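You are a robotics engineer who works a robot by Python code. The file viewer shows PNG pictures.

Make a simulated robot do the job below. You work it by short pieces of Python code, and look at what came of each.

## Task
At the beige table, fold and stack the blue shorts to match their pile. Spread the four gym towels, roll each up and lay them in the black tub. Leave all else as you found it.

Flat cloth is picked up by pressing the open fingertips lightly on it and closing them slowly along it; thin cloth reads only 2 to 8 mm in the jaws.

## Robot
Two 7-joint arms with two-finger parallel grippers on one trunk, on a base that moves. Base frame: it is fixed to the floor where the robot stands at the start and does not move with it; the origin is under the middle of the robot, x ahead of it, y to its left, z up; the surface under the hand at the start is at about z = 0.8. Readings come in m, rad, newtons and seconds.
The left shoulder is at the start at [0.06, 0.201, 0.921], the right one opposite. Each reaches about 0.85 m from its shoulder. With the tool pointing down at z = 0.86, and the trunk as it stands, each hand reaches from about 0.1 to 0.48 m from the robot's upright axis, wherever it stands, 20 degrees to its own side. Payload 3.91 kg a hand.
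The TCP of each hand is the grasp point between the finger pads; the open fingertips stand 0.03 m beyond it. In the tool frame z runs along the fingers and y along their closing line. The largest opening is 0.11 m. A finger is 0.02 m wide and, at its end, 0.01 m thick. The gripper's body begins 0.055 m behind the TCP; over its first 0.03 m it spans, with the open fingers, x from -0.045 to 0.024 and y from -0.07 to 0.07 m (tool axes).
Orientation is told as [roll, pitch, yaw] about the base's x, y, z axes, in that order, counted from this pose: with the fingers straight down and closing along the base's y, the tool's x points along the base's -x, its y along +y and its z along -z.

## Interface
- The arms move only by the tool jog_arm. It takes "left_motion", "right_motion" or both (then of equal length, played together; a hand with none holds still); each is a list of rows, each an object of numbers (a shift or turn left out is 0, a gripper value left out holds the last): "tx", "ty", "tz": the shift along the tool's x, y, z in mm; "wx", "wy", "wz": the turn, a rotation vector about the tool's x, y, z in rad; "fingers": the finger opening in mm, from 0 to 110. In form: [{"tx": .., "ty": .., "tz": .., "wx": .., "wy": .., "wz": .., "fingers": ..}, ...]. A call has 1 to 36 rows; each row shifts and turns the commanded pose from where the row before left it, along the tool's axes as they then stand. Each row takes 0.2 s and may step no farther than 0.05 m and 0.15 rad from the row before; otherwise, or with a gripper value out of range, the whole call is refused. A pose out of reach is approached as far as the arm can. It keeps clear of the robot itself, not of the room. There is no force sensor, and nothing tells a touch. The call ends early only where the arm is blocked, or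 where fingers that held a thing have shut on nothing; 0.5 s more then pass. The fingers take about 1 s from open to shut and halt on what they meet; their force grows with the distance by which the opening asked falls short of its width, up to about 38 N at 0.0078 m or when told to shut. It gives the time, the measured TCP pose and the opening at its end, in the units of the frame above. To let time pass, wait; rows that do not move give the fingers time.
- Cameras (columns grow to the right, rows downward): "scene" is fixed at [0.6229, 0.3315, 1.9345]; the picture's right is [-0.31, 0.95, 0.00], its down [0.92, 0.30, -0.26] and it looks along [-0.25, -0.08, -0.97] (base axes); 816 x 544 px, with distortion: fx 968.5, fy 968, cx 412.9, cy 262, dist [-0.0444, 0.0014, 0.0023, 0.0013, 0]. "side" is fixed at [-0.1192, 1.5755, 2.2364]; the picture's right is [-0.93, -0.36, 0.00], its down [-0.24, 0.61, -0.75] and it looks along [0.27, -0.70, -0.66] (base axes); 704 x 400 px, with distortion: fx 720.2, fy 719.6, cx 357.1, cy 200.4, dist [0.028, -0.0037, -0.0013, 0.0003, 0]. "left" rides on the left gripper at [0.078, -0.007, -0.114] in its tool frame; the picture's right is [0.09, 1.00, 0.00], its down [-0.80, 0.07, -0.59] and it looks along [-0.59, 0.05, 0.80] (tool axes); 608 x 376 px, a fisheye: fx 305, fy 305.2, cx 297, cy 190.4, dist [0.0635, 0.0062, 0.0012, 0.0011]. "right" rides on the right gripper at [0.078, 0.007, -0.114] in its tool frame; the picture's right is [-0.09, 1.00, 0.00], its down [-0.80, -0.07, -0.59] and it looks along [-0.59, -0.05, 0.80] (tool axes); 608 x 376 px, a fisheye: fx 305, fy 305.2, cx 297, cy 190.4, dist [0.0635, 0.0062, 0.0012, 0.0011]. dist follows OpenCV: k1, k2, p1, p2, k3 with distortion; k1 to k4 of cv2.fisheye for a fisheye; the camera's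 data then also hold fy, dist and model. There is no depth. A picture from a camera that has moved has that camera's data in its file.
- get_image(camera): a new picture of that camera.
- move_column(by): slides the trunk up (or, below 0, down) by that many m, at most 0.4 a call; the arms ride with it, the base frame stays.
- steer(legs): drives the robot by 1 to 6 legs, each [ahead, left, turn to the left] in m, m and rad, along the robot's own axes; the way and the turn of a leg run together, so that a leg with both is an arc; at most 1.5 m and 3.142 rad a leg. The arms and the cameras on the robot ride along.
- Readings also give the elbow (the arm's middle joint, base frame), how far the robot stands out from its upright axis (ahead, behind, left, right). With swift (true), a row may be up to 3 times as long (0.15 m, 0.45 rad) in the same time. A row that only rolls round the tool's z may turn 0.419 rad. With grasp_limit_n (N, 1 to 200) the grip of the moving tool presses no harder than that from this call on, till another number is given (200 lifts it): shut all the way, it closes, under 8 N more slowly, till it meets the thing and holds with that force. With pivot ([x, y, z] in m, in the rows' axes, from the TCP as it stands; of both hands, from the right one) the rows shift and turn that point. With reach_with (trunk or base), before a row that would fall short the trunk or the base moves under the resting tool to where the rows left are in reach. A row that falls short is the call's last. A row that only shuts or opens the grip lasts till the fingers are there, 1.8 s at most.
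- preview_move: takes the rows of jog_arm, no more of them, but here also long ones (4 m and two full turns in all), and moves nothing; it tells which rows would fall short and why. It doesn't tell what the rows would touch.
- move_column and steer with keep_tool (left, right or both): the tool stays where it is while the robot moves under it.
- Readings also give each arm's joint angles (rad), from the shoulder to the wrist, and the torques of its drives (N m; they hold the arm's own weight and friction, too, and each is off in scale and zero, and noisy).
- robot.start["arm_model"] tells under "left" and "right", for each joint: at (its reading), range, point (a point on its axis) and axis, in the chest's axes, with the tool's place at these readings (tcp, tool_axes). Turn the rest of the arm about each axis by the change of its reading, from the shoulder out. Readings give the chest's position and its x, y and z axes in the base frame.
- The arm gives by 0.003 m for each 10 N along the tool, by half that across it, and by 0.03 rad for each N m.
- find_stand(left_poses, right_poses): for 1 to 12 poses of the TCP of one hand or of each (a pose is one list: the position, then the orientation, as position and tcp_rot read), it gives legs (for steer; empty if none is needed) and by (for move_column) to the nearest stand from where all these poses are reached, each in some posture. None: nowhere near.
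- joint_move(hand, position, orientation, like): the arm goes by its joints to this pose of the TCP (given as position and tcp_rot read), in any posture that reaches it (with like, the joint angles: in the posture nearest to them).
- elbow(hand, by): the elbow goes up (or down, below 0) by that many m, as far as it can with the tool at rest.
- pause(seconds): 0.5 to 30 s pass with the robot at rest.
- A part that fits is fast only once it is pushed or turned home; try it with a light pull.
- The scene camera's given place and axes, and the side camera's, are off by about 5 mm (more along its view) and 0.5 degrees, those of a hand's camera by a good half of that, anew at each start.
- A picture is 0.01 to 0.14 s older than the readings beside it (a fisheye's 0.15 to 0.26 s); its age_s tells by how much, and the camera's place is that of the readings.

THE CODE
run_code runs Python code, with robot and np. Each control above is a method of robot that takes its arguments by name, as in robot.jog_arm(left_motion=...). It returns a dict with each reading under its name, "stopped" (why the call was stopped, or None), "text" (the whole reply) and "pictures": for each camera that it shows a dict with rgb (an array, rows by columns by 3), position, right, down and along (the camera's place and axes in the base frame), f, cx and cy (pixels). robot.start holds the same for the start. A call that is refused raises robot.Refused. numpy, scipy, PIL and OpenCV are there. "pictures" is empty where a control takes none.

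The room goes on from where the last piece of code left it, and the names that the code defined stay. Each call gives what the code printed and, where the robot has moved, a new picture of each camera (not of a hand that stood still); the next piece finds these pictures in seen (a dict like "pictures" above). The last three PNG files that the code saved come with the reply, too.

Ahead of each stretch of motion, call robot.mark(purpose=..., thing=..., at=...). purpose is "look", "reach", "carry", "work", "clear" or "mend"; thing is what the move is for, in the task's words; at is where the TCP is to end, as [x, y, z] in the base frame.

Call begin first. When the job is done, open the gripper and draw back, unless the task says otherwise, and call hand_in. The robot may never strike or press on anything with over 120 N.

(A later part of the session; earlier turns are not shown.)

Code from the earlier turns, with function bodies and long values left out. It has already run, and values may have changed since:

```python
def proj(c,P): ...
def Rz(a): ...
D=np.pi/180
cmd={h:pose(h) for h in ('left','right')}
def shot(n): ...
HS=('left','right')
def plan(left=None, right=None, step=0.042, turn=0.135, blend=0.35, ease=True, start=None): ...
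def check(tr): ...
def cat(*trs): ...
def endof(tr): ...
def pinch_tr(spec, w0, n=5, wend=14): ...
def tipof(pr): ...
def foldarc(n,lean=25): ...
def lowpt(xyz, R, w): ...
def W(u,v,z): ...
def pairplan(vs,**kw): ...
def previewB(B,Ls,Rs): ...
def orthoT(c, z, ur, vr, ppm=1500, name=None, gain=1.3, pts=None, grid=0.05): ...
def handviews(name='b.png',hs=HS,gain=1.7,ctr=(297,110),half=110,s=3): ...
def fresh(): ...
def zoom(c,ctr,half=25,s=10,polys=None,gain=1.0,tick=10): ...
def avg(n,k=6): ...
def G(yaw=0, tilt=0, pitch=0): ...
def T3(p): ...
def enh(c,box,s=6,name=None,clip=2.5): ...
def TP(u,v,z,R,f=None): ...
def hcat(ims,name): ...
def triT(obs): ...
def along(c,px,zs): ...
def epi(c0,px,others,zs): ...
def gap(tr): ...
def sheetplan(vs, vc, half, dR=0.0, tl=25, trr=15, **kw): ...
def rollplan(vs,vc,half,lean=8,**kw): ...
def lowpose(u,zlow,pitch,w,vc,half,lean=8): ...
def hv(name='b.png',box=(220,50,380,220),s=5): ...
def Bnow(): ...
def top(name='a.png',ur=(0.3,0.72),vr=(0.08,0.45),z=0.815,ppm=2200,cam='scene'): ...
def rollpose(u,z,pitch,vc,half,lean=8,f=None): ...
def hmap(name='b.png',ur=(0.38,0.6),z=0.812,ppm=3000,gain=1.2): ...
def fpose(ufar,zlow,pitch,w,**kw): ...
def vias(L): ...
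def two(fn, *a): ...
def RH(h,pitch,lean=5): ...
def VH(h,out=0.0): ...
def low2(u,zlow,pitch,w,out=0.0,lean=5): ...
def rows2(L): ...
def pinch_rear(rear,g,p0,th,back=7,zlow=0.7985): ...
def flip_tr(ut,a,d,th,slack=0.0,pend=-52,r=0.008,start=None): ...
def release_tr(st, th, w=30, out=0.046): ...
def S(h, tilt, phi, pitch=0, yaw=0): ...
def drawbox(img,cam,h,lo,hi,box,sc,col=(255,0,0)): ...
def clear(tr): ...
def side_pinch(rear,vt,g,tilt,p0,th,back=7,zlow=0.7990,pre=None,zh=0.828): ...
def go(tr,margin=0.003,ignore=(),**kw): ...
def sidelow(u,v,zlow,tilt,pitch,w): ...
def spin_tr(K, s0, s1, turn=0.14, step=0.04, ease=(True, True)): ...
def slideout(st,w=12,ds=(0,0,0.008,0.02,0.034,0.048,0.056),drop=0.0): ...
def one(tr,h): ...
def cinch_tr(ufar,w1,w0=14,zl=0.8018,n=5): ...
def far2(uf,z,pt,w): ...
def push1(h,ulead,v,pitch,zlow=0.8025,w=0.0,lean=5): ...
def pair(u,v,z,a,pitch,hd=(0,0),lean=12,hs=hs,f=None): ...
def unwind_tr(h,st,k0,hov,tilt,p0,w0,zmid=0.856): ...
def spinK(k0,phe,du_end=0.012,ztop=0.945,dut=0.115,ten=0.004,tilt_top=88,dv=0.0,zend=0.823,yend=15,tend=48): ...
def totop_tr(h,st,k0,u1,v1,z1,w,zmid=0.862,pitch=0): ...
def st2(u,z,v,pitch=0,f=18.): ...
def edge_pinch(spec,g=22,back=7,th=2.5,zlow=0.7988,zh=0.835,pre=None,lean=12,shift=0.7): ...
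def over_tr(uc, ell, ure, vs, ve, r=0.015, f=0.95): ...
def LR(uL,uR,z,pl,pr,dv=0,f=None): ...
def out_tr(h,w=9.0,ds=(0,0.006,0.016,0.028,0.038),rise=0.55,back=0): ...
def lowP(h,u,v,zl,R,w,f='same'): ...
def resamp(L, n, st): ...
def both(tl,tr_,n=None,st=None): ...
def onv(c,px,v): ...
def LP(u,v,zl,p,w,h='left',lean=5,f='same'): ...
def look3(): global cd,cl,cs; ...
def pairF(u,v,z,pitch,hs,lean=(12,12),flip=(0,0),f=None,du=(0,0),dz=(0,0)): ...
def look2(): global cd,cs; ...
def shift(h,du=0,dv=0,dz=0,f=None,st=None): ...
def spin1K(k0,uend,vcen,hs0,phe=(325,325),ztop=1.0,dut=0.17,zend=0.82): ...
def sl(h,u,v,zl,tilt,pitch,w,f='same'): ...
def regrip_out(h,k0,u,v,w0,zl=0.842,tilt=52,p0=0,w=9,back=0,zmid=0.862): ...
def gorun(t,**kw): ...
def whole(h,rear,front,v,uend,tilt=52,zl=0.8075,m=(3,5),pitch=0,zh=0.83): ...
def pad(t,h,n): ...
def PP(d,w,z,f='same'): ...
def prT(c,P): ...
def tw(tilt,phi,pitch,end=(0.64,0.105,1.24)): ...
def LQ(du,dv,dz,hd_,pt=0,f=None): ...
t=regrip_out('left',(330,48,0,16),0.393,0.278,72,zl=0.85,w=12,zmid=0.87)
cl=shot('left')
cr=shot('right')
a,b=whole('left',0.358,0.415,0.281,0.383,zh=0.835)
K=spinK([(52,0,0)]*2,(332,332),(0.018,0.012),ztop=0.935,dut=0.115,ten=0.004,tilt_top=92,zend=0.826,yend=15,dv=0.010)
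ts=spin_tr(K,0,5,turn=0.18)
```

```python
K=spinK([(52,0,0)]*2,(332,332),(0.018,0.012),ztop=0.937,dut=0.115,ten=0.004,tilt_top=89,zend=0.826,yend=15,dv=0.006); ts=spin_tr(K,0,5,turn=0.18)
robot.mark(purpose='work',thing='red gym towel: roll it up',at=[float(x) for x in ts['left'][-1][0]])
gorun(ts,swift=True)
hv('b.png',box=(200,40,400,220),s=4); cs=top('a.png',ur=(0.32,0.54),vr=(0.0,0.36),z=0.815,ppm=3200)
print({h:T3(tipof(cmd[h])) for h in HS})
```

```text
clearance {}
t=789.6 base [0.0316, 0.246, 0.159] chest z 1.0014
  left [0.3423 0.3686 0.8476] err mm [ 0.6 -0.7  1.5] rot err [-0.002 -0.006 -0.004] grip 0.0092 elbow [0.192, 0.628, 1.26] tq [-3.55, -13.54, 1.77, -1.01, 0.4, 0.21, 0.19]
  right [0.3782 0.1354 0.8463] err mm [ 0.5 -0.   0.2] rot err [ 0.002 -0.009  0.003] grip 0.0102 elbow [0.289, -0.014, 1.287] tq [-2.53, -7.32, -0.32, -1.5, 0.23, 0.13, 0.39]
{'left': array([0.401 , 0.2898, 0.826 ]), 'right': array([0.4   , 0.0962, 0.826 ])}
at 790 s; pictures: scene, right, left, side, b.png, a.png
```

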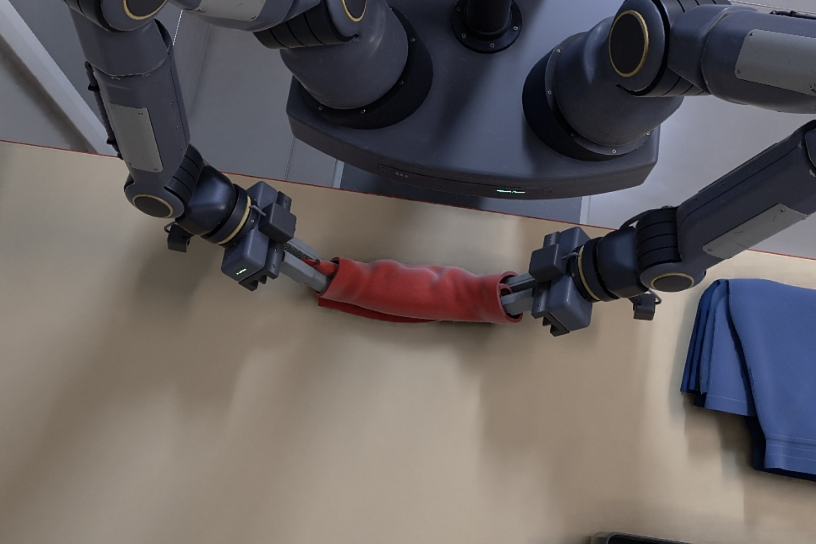

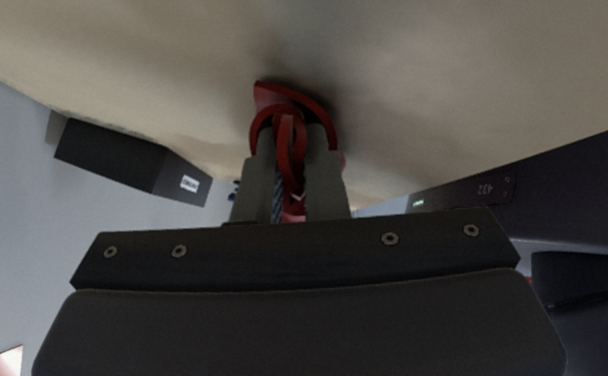

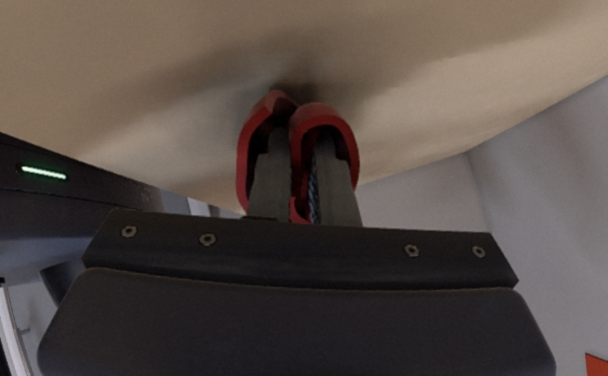

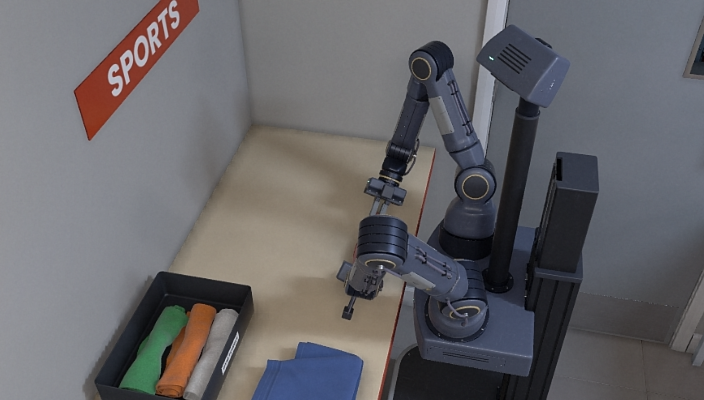

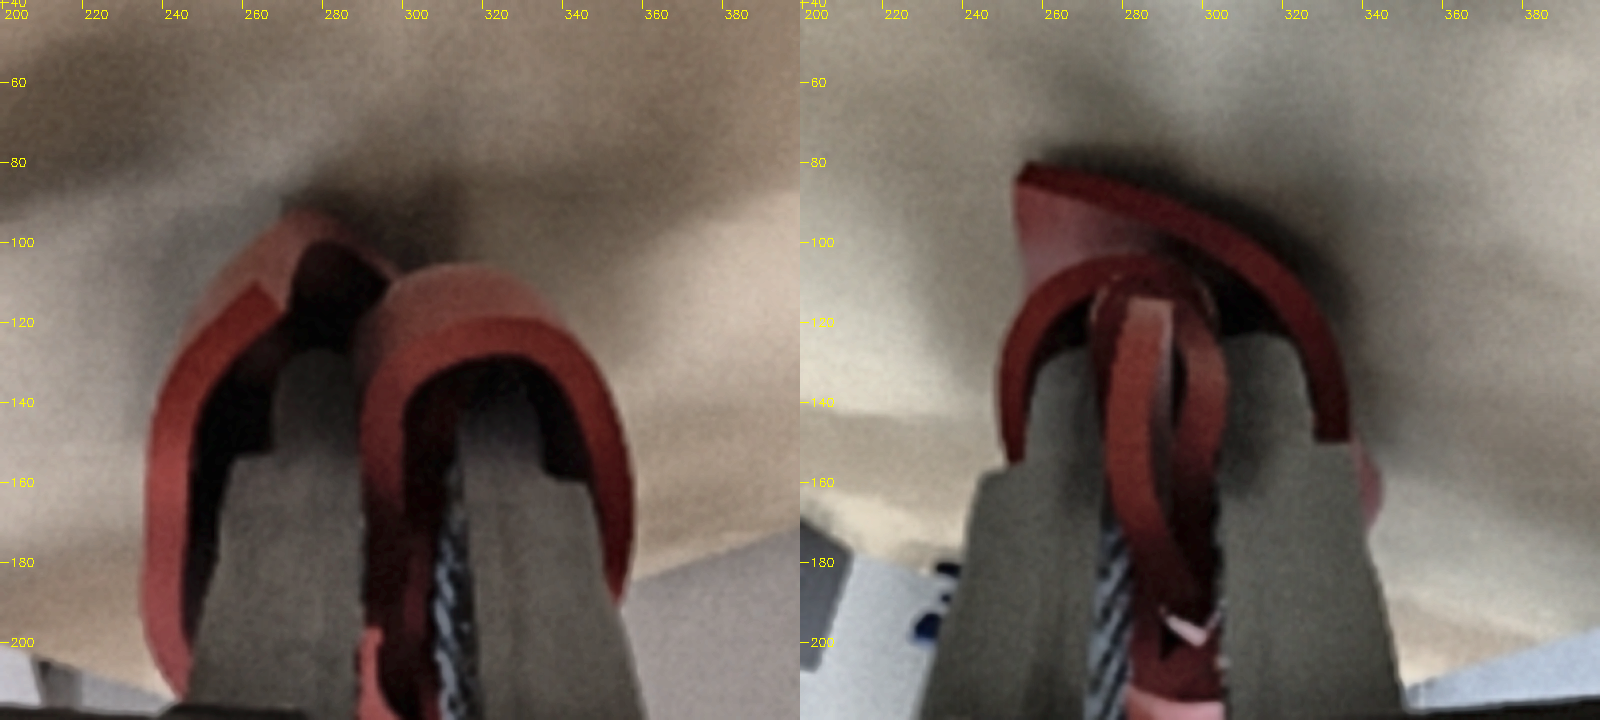

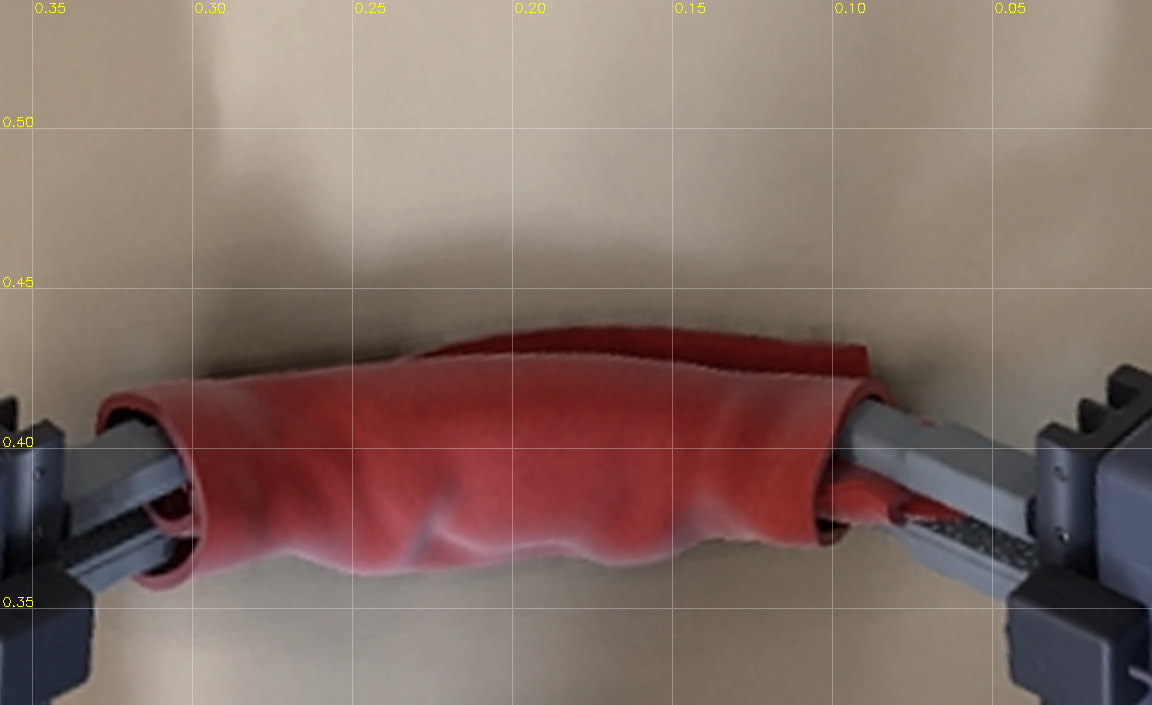

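```python
t1=out_tr('left',w=16,ds=(0,0.006,0.016,0.028,0.040,0.050))
t2=totop_tr('left',endof(t1),(332,48,0,15),0.400,0.205,0.868,96,zmid=0.875)
t=cat(t1,t2); print(len(t['left']),check(t),clear(t))
robot.mark(purpose='reach',thing='rolled red gym towel',at=[float(x) for x in t['left'][-1][0]])
gorun(t,swift=True)
cs=top('a.png',ur=(0.32,0.54),vr=(0.0,0.38),z=0.815,ppm=3200); cl=shot('left'); cd=avg('side',6)
hcat([enh(cl,(170,0,450,230),3,clip=1.5),enh(cd,(85,265,260,400),5,clip=1.5)],'b.png')
```

```text
24 every row is in reach {}
clearance {}
t=796.2 base [0.0316, 0.246, 0.159] chest z 1.0015
  left [0.3624 0.2675 0.8981] err mm [-0.2 -0.1  0.2] rot err [ 0.004 -0.002 -0.001] grip 0.0958 elbow [0.209, 0.472, 1.304] tq [-4.15, -13.77, 1.67, -4.36, 0.01, -0.06, 0.03]
  right [0.3782 0.1347 0.846 ] err mm [ 0.5 -0.7 -0.1] rot err [-0.001 -0.009  0.003] grip 0.0102 elbow [0.2889, -0.014, 1.288] tq [-2.85, -7.15, 1.04, -1.06, 0.44, 0.73, 0.31]
at 796 s; pictures: scene, left, side, a.png, b.png
```

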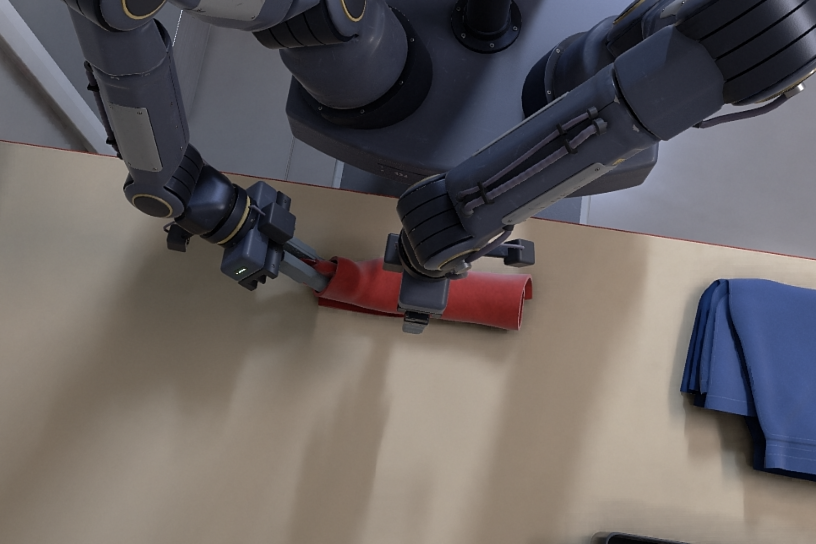

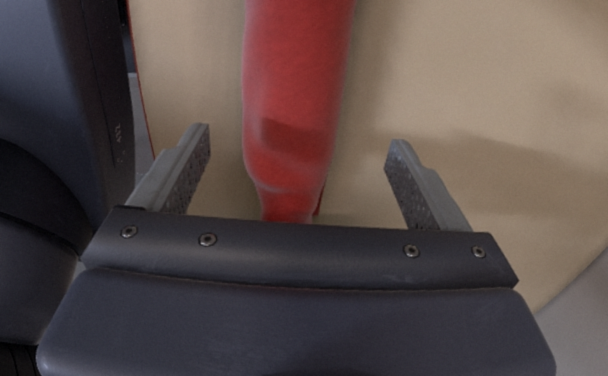

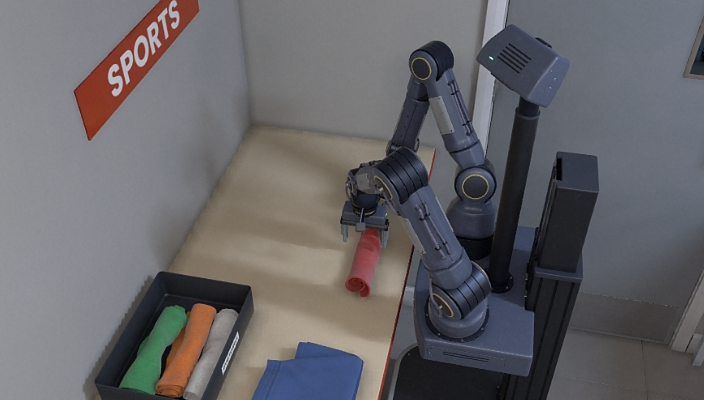

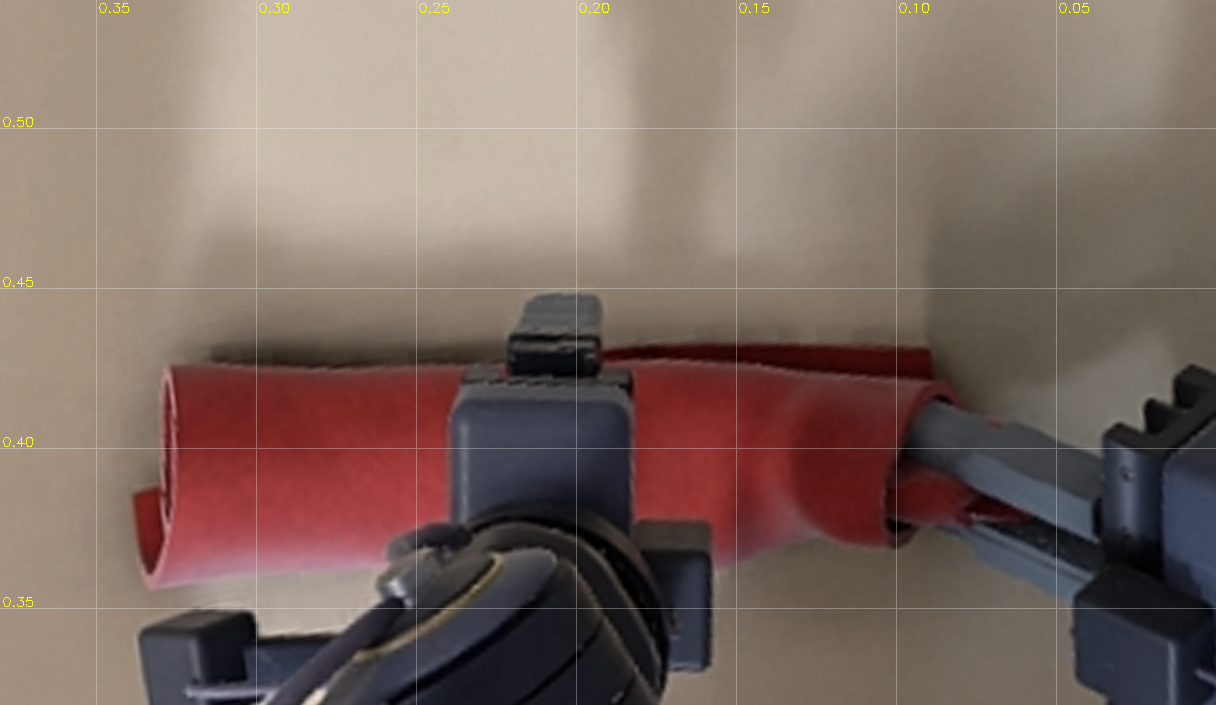

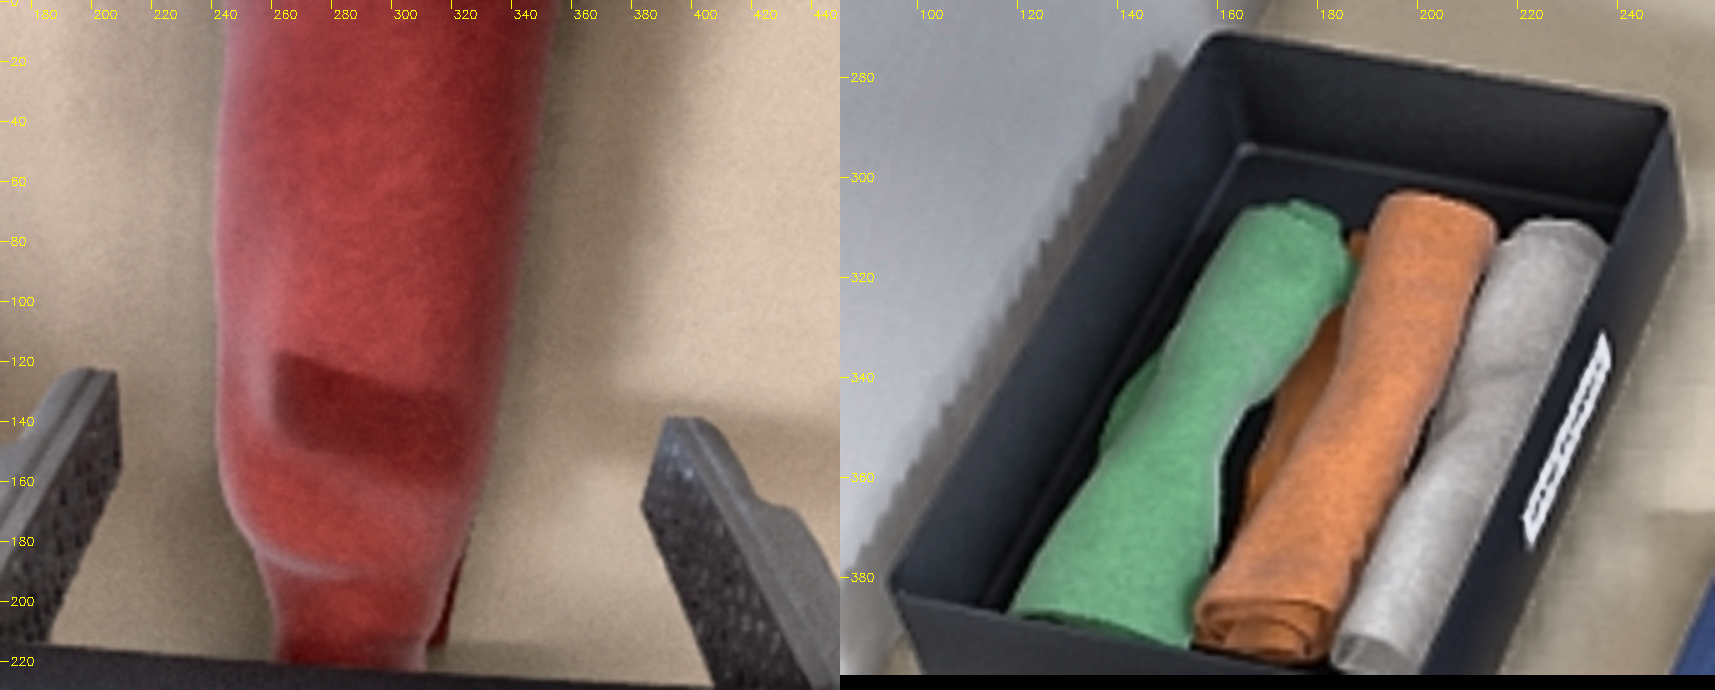

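```python
Rt_=RH('left',0,5)
def TG(u,v,zl,w,f='same',R=None): return lowP('left',u,v,zl,Rt_ if R is None else R,w,f)
t1=plan(left=[TG(0.397,0.204,0.83,86),TG(0.397,0.204,0.8005,86)],step=[0.03,0.018])
t2={'left':[TG(0.396,0.204,0.8005,86,62.),TG(0.395,0.204,0.801,86,36.),TG(0.395,0.204,0.8015,86,10.),TG(0.395,0.204,0.802,86,10.)]}
robot.mark(purpose='reach',thing='rolled red gym towel',at=[float(x) for x in t2['left'][-1][0]])
go(t1,quiet=True); gorun(t2)
t=out_tr('right',w=16,back=8,rise=0.7,ds=(0,0.006,0.016,0.028,0.040,0.052))
robot.mark(purpose='clear',thing='rolled red gym towel',at=[float(x) for x in t['right'][-1][0]])
gorun(t)
cs=top('a.png',ur=(0.30,0.52),vr=(0.0,0.38),z=0.82,ppm=3000); cr=shot('right'); cd=avg('side',6)
hcat([enh(cr,(180,20,400,220),4,clip=1.5),orthoT(cd,0.835,(0.6,0.92),(0.42,0.82),2400,None,gain=1.3)],'b.png')
```

```text
clearance {}
clearance {}
t=799.4 base [0.0316, 0.246, 0.159] chest z 1.0015
  left [0.3576 0.2659 0.8335] err mm [-0.2  0.   0.7] rot err [ 0.001 -0.003  0.004] grip 0.0188 elbow [0.244, 0.443, 1.284] tq [-5.0, -14.01, 1.84, -3.38, 0.02, 0.09, -0.02]
  right [0.3781 0.1348 0.8459] err mm [ 0.4 -0.6 -0.2] rot err [-0.001 -0.009  0.003] grip 0.0102 elbow [0.289, -0.014, 1.288] tq [-2.64, -7.64, 0.74, -1.14, 0.37, 0.6, 0.34]
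clearance {}
t=802.0 base [0.0316, 0.246, 0.159] chest z 1.0015
  left [0.3574 0.2656 0.8339] err mm [-0.4 -0.3  1.1] rot err [-0.001 -0.005  0.004] grip 0.0186 elbow [0.244, 0.443, 1.284] tq [-4.03, -14.02, 1.25, -2.68, 0.0, 0.22, -0.03]
  right [0.3734 0.0907 0.8733] err mm [ 0.3 -1.  -0.5] rot err [ 0.001 -0.002  0.003] grip 0.0171 elbow [0.248, -0.032, 1.303] tq [-2.71, -5.96, 1.65, -1.67, 0.47, 0.88, 0.06]
at 802 s; pictures: scene, right, left, side, a.png, b.png
```

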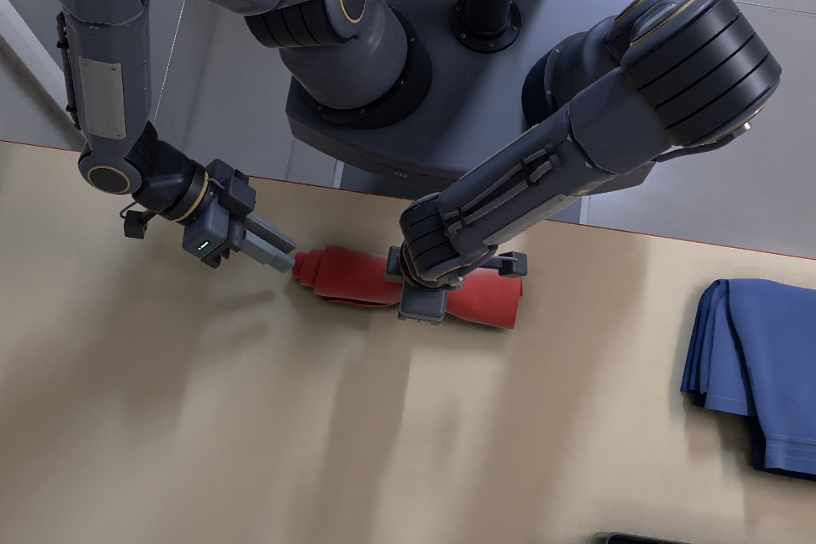

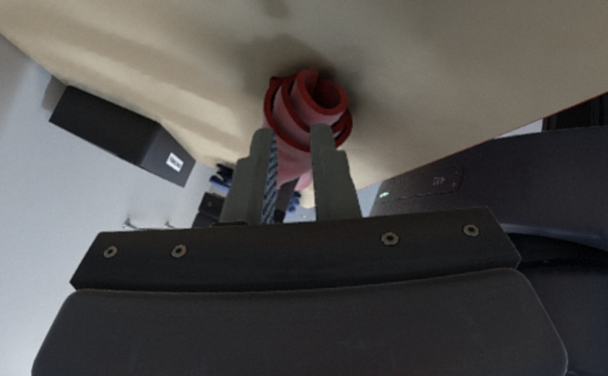

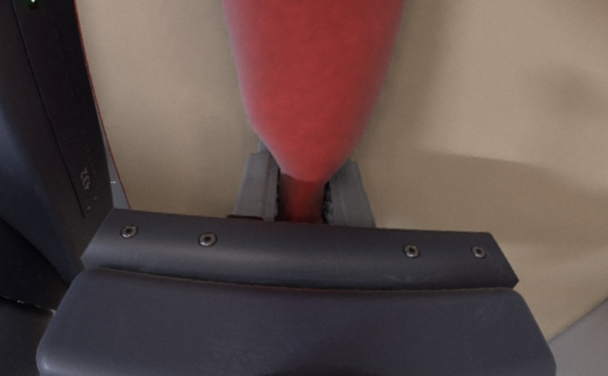

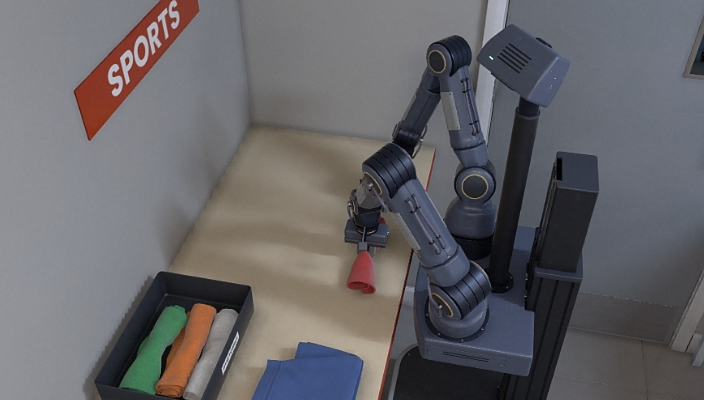

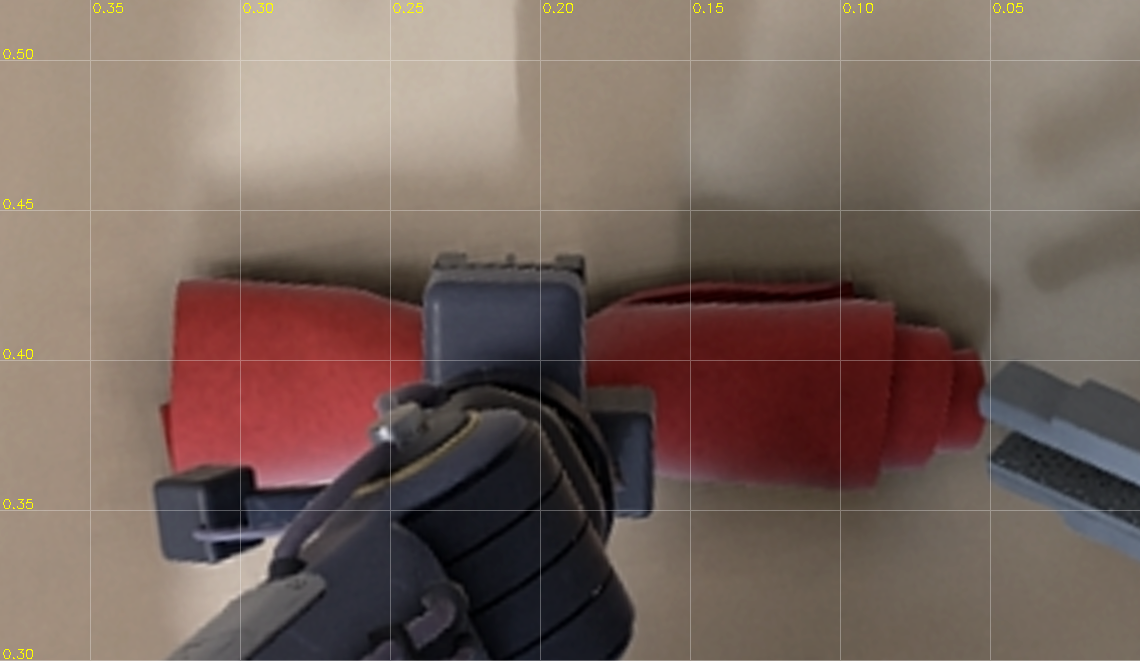

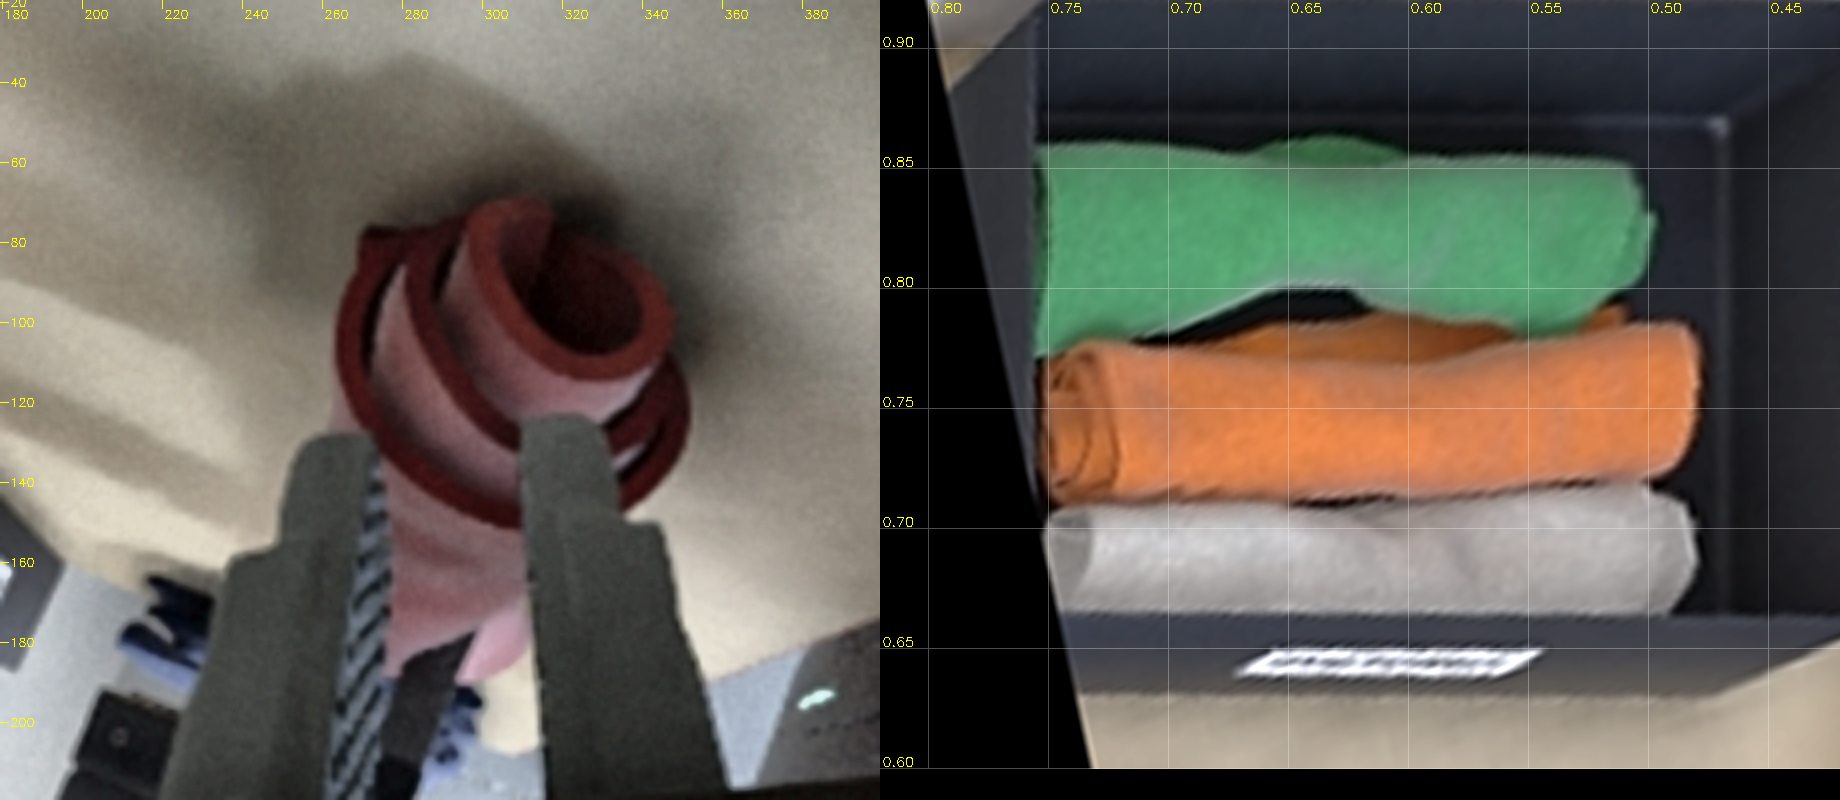

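```python
def LR_(u,v,z,p,f=None,hd_=0): return TP(u,v,z,Rz(hd_*D)@RH('left',p,5),f)
for pp in (8,12,16):
    tl=plan(left=[LR_(0.395,0.22,0.86,0),LR_(0.47,0.33,0.958,2),LR_(0.69,0.565,0.975,pp),LR_(0.793,0.630,0.94,pp+2),LR_(0.793,0.630,0.885,pp)],step=[0.03,0.04,0.04,0.035,0.025])
    print(pp,len(tl['left']),check(tl)[:200],clear(tl))
u0,v0,z0=T3(tipof(cmd['right']))
tr_=spin_tr({'right':[(0,324,48,0,15,u0,v0,z0),(1,230,42,0,8,0.385,0.02,0.895),(2,100,30,0,0,0.385,-0.01,0.925),(3,0,20,0,0,0.385,-0.03,0.95)]},0,3,turn=0.3)
tr_={'right':[(p,R,60.) for p,R,_ in tr_['right']]}; print(len(tr_['right']),check(tr_))
```

```text
8 21 left hand would fall short: row 18, 19 (row 18: joint 4 at its end (1 is at the shoulder); short by 0.019 m and 0.0 rad; no clear posture reaches the last pose from here; it does with the base 0.1 m a {}
12 21 left hand would fall short: row 19 (row 19: joint 4 at its end (1 is at the shoulder); short by 0.018 m and 0.0 rad; the last pose is in reach with the trunk moved by 0.05 m; with reach_with the robot {}
16 21 every row is in reach {}
21 every row is in reach
at 802 s; pictures: scene, side
```

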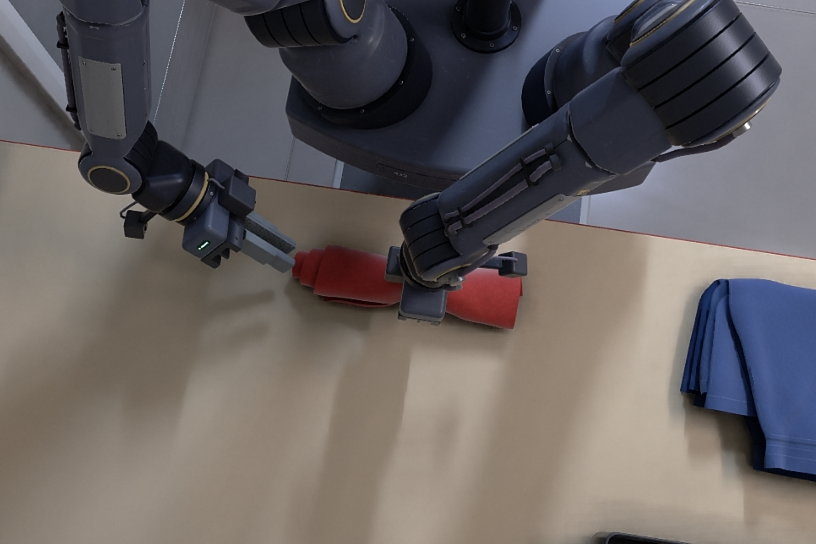

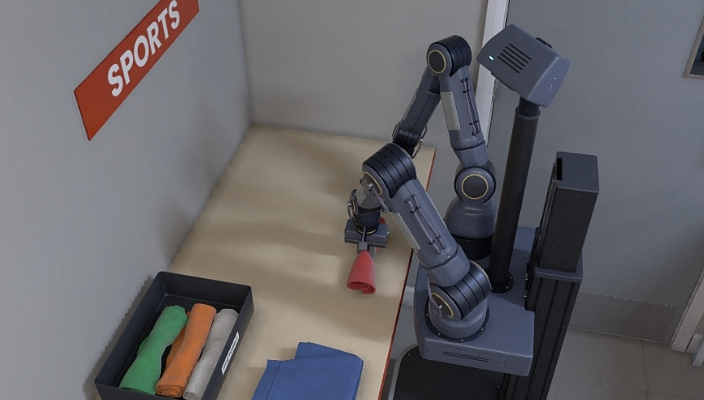

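```python
tl=plan(left=[LR_(0.395,0.22,0.86,0),LR_(0.47,0.33,0.958,2),LR_(0.69,0.565,0.975,16),LR_(0.793,0.630,0.94,19),LR_(0.793,0.630,0.895,16)],step=[0.028,0.038,0.038,0.032,0.022])
t=both(tl,tr_)
robot.mark(purpose='carry',thing='rolled red gym towel, into the black tub',at=[float(x) for x in t['left'][-1][0]])
gorun(t,swift=True)
cd=avg('side',5); cl=shot('left')
hcat([enh(cd,(70,230,270,400),4,clip=1.5),enh(cl,(100,0,520,240),2,clip=1.5)],'a.png')
```

```text
clearance {}
t=807.6 base [0.0316, 0.246, 0.159] chest z 1.0018
  left [0.6771 0.7474 0.9246] err mm [ 1.  -0.2  0.9] rot err [ 0.002  0.001 -0.   ] grip 0.0175 elbow [0.336, 0.621, 1.103] tq [-10.03, -28.93, 1.05, -6.91, 0.23, -0.22, -0.04]
  right [0.3873 0.0197 0.9772] err mm [ 0.7 -0.8 -1. ] rot err [-0.003  0.001 -0.001] grip 0.0599 elbow [0.122, -0.06, 1.319] tq [-1.06, -3.58, 3.04, -4.69, 0.59, 0.13, 0.01]
at 808 s; pictures: scene, right, left, side, a.png
```

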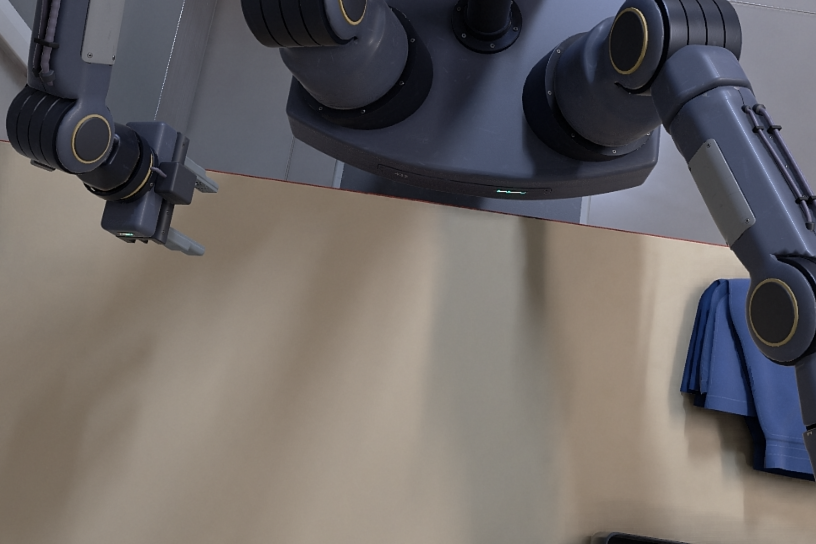

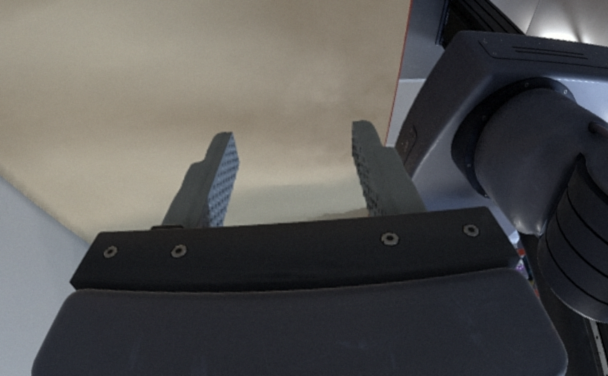

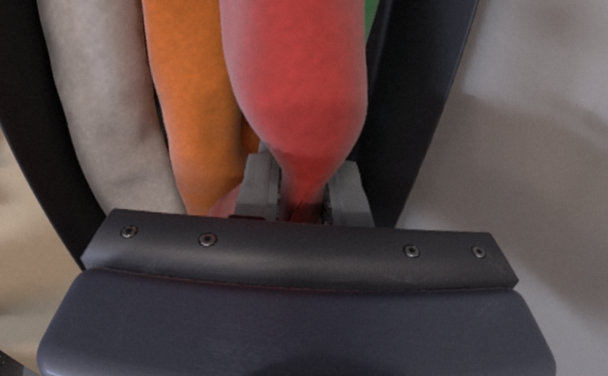

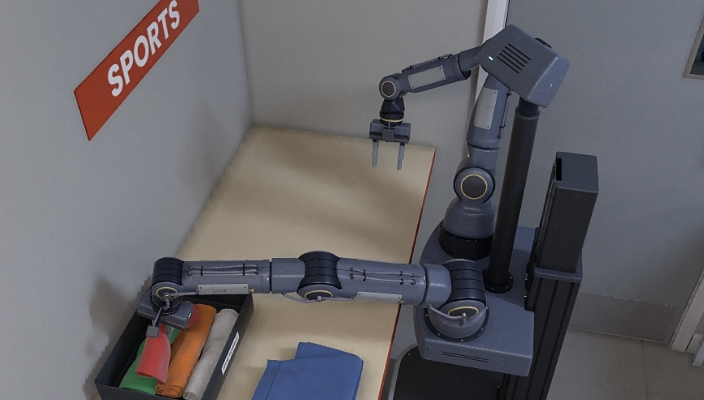

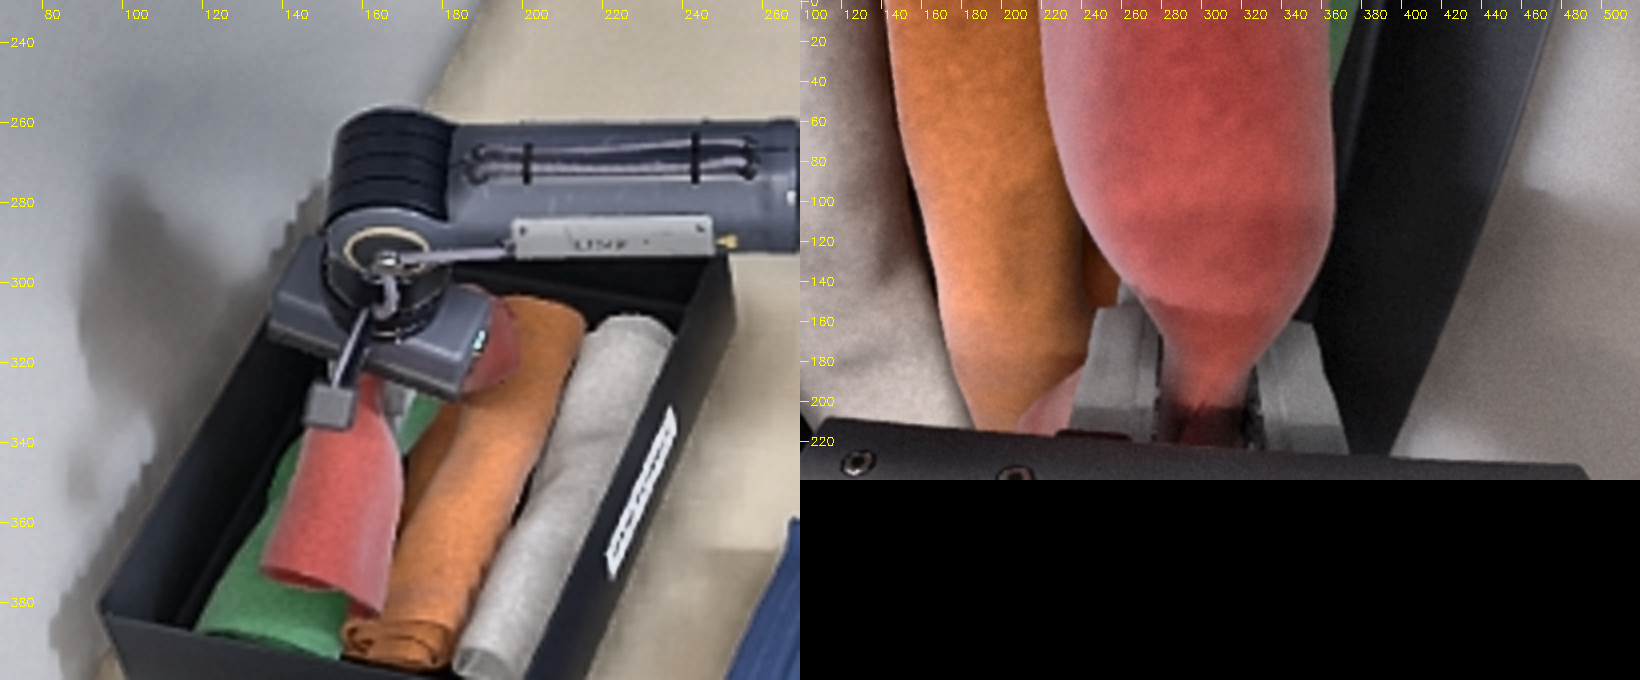

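```python
for P in [(0.788,0.478,0.915),(0.788,0.52,0.915),(0.788,0.50,0.87),(0.75,0.52,0.89),(0.73,0.52,0.88),(0.788,0.75,0.91),(0.788,0.74,0.885)]:
    print(P,proj(cd,W(*P)).round(0),proj(cl,W(*P)).round(0))
print(triT([(cd,(199,318)),(cl,(208,212))]),triT([(cd,(190,327)),(cl,(235,188))]))
cr=shot('right')
hcat([enh(cd,(130,280,220,390),8,clip=2),enh(cl,(160,130,280,230),7,clip=2)],'a.png')
```

```text
(0.788, 0.478, 0.915) [[189. 280.]] [[282. 311.]]
(0.788, 0.52, 0.915) [[183. 293.]] [[285. 286.]]
(0.788, 0.5, 0.87) [[189. 299.]] [[272. 254.]]
(0.75, 0.52, 0.89) [[199. 302.]] [[230. 267.]]
(0.73, 0.52, 0.88) [[207. 306.]] [[203. 260.]]
(0.788, 0.75, 0.91) [[142. 371.]] [[ 327. -127.]]
(0.788, 0.74, 0.885) [[146. 374.]] [[303. -90.]]
(array([0.7405, 0.5511, 0.8638]), [[0.2, 1.3], [1.9, 3.9]]) (array([0.7613, 0.5648, 0.8485]), [[-0.1, -0.8], [-0.9, -2.3]])
at 808 s; pictures: a.png
```

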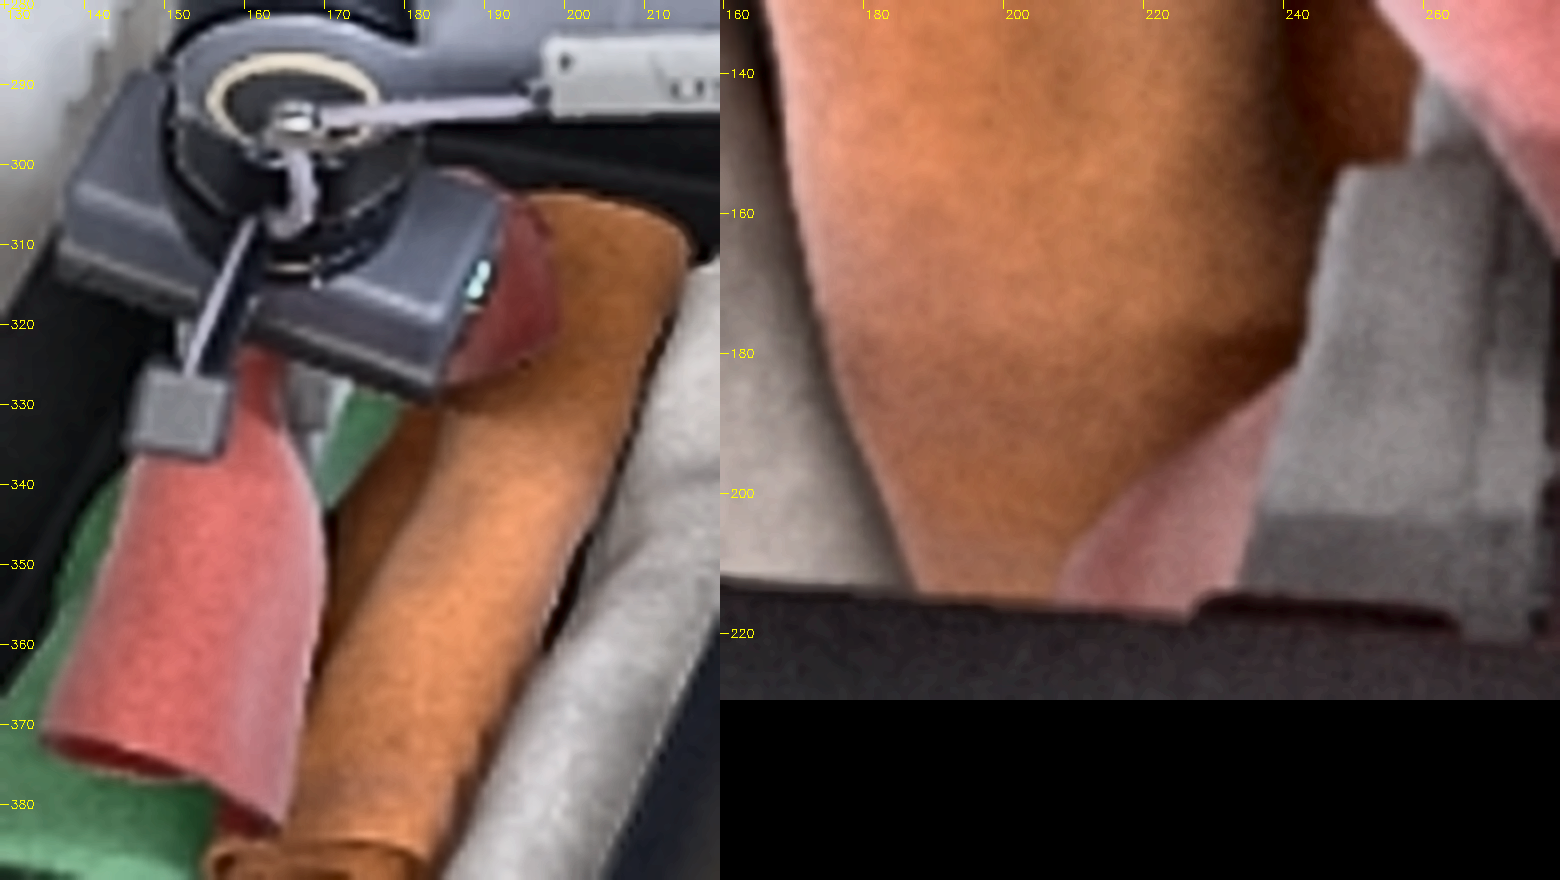

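```python
t=plan(right=[TP(0.50,0.12,1.03,S('right',30,0,0,15),90.),TP(0.65,0.31,1.085,S('right',36,0,0,27),90.)])
print(len(t['right']),check(t),clear(t))
robot.mark(purpose='look',thing='rolled red gym towel over the black tub',at=[float(x) for x in t['right'][-1][0]])
go(t)
cr=avg('right',4); enh(cr,(170,10,430,210),5,'a.png',clip=1.5)
```

```text
12 every row is in reach {}
clearance {}
t=811.0 base [0.0316, 0.246, 0.159] chest z 1.0016
  left [0.677  0.7479 0.9245] err mm [0.9 0.3 0.8] rot err [0.002 0.001 0.002] grip 0.0175 elbow [0.334, 0.621, 1.106] tq [-9.97, -29.14, 0.89, -6.76, 0.19, -0.22, -0.01]
  right [0.5886 0.3905 1.1081] err mm [ 0.5 -0.6 -1.2] rot err [-0.001  0.     0.003] grip 0.0899 elbow [0.299, 0.088, 1.289] tq [-5.04, -12.84, 3.67, -5.93, 0.69, -0.47, 0.01]
at 811 s; pictures: scene, right, side, a.png
```

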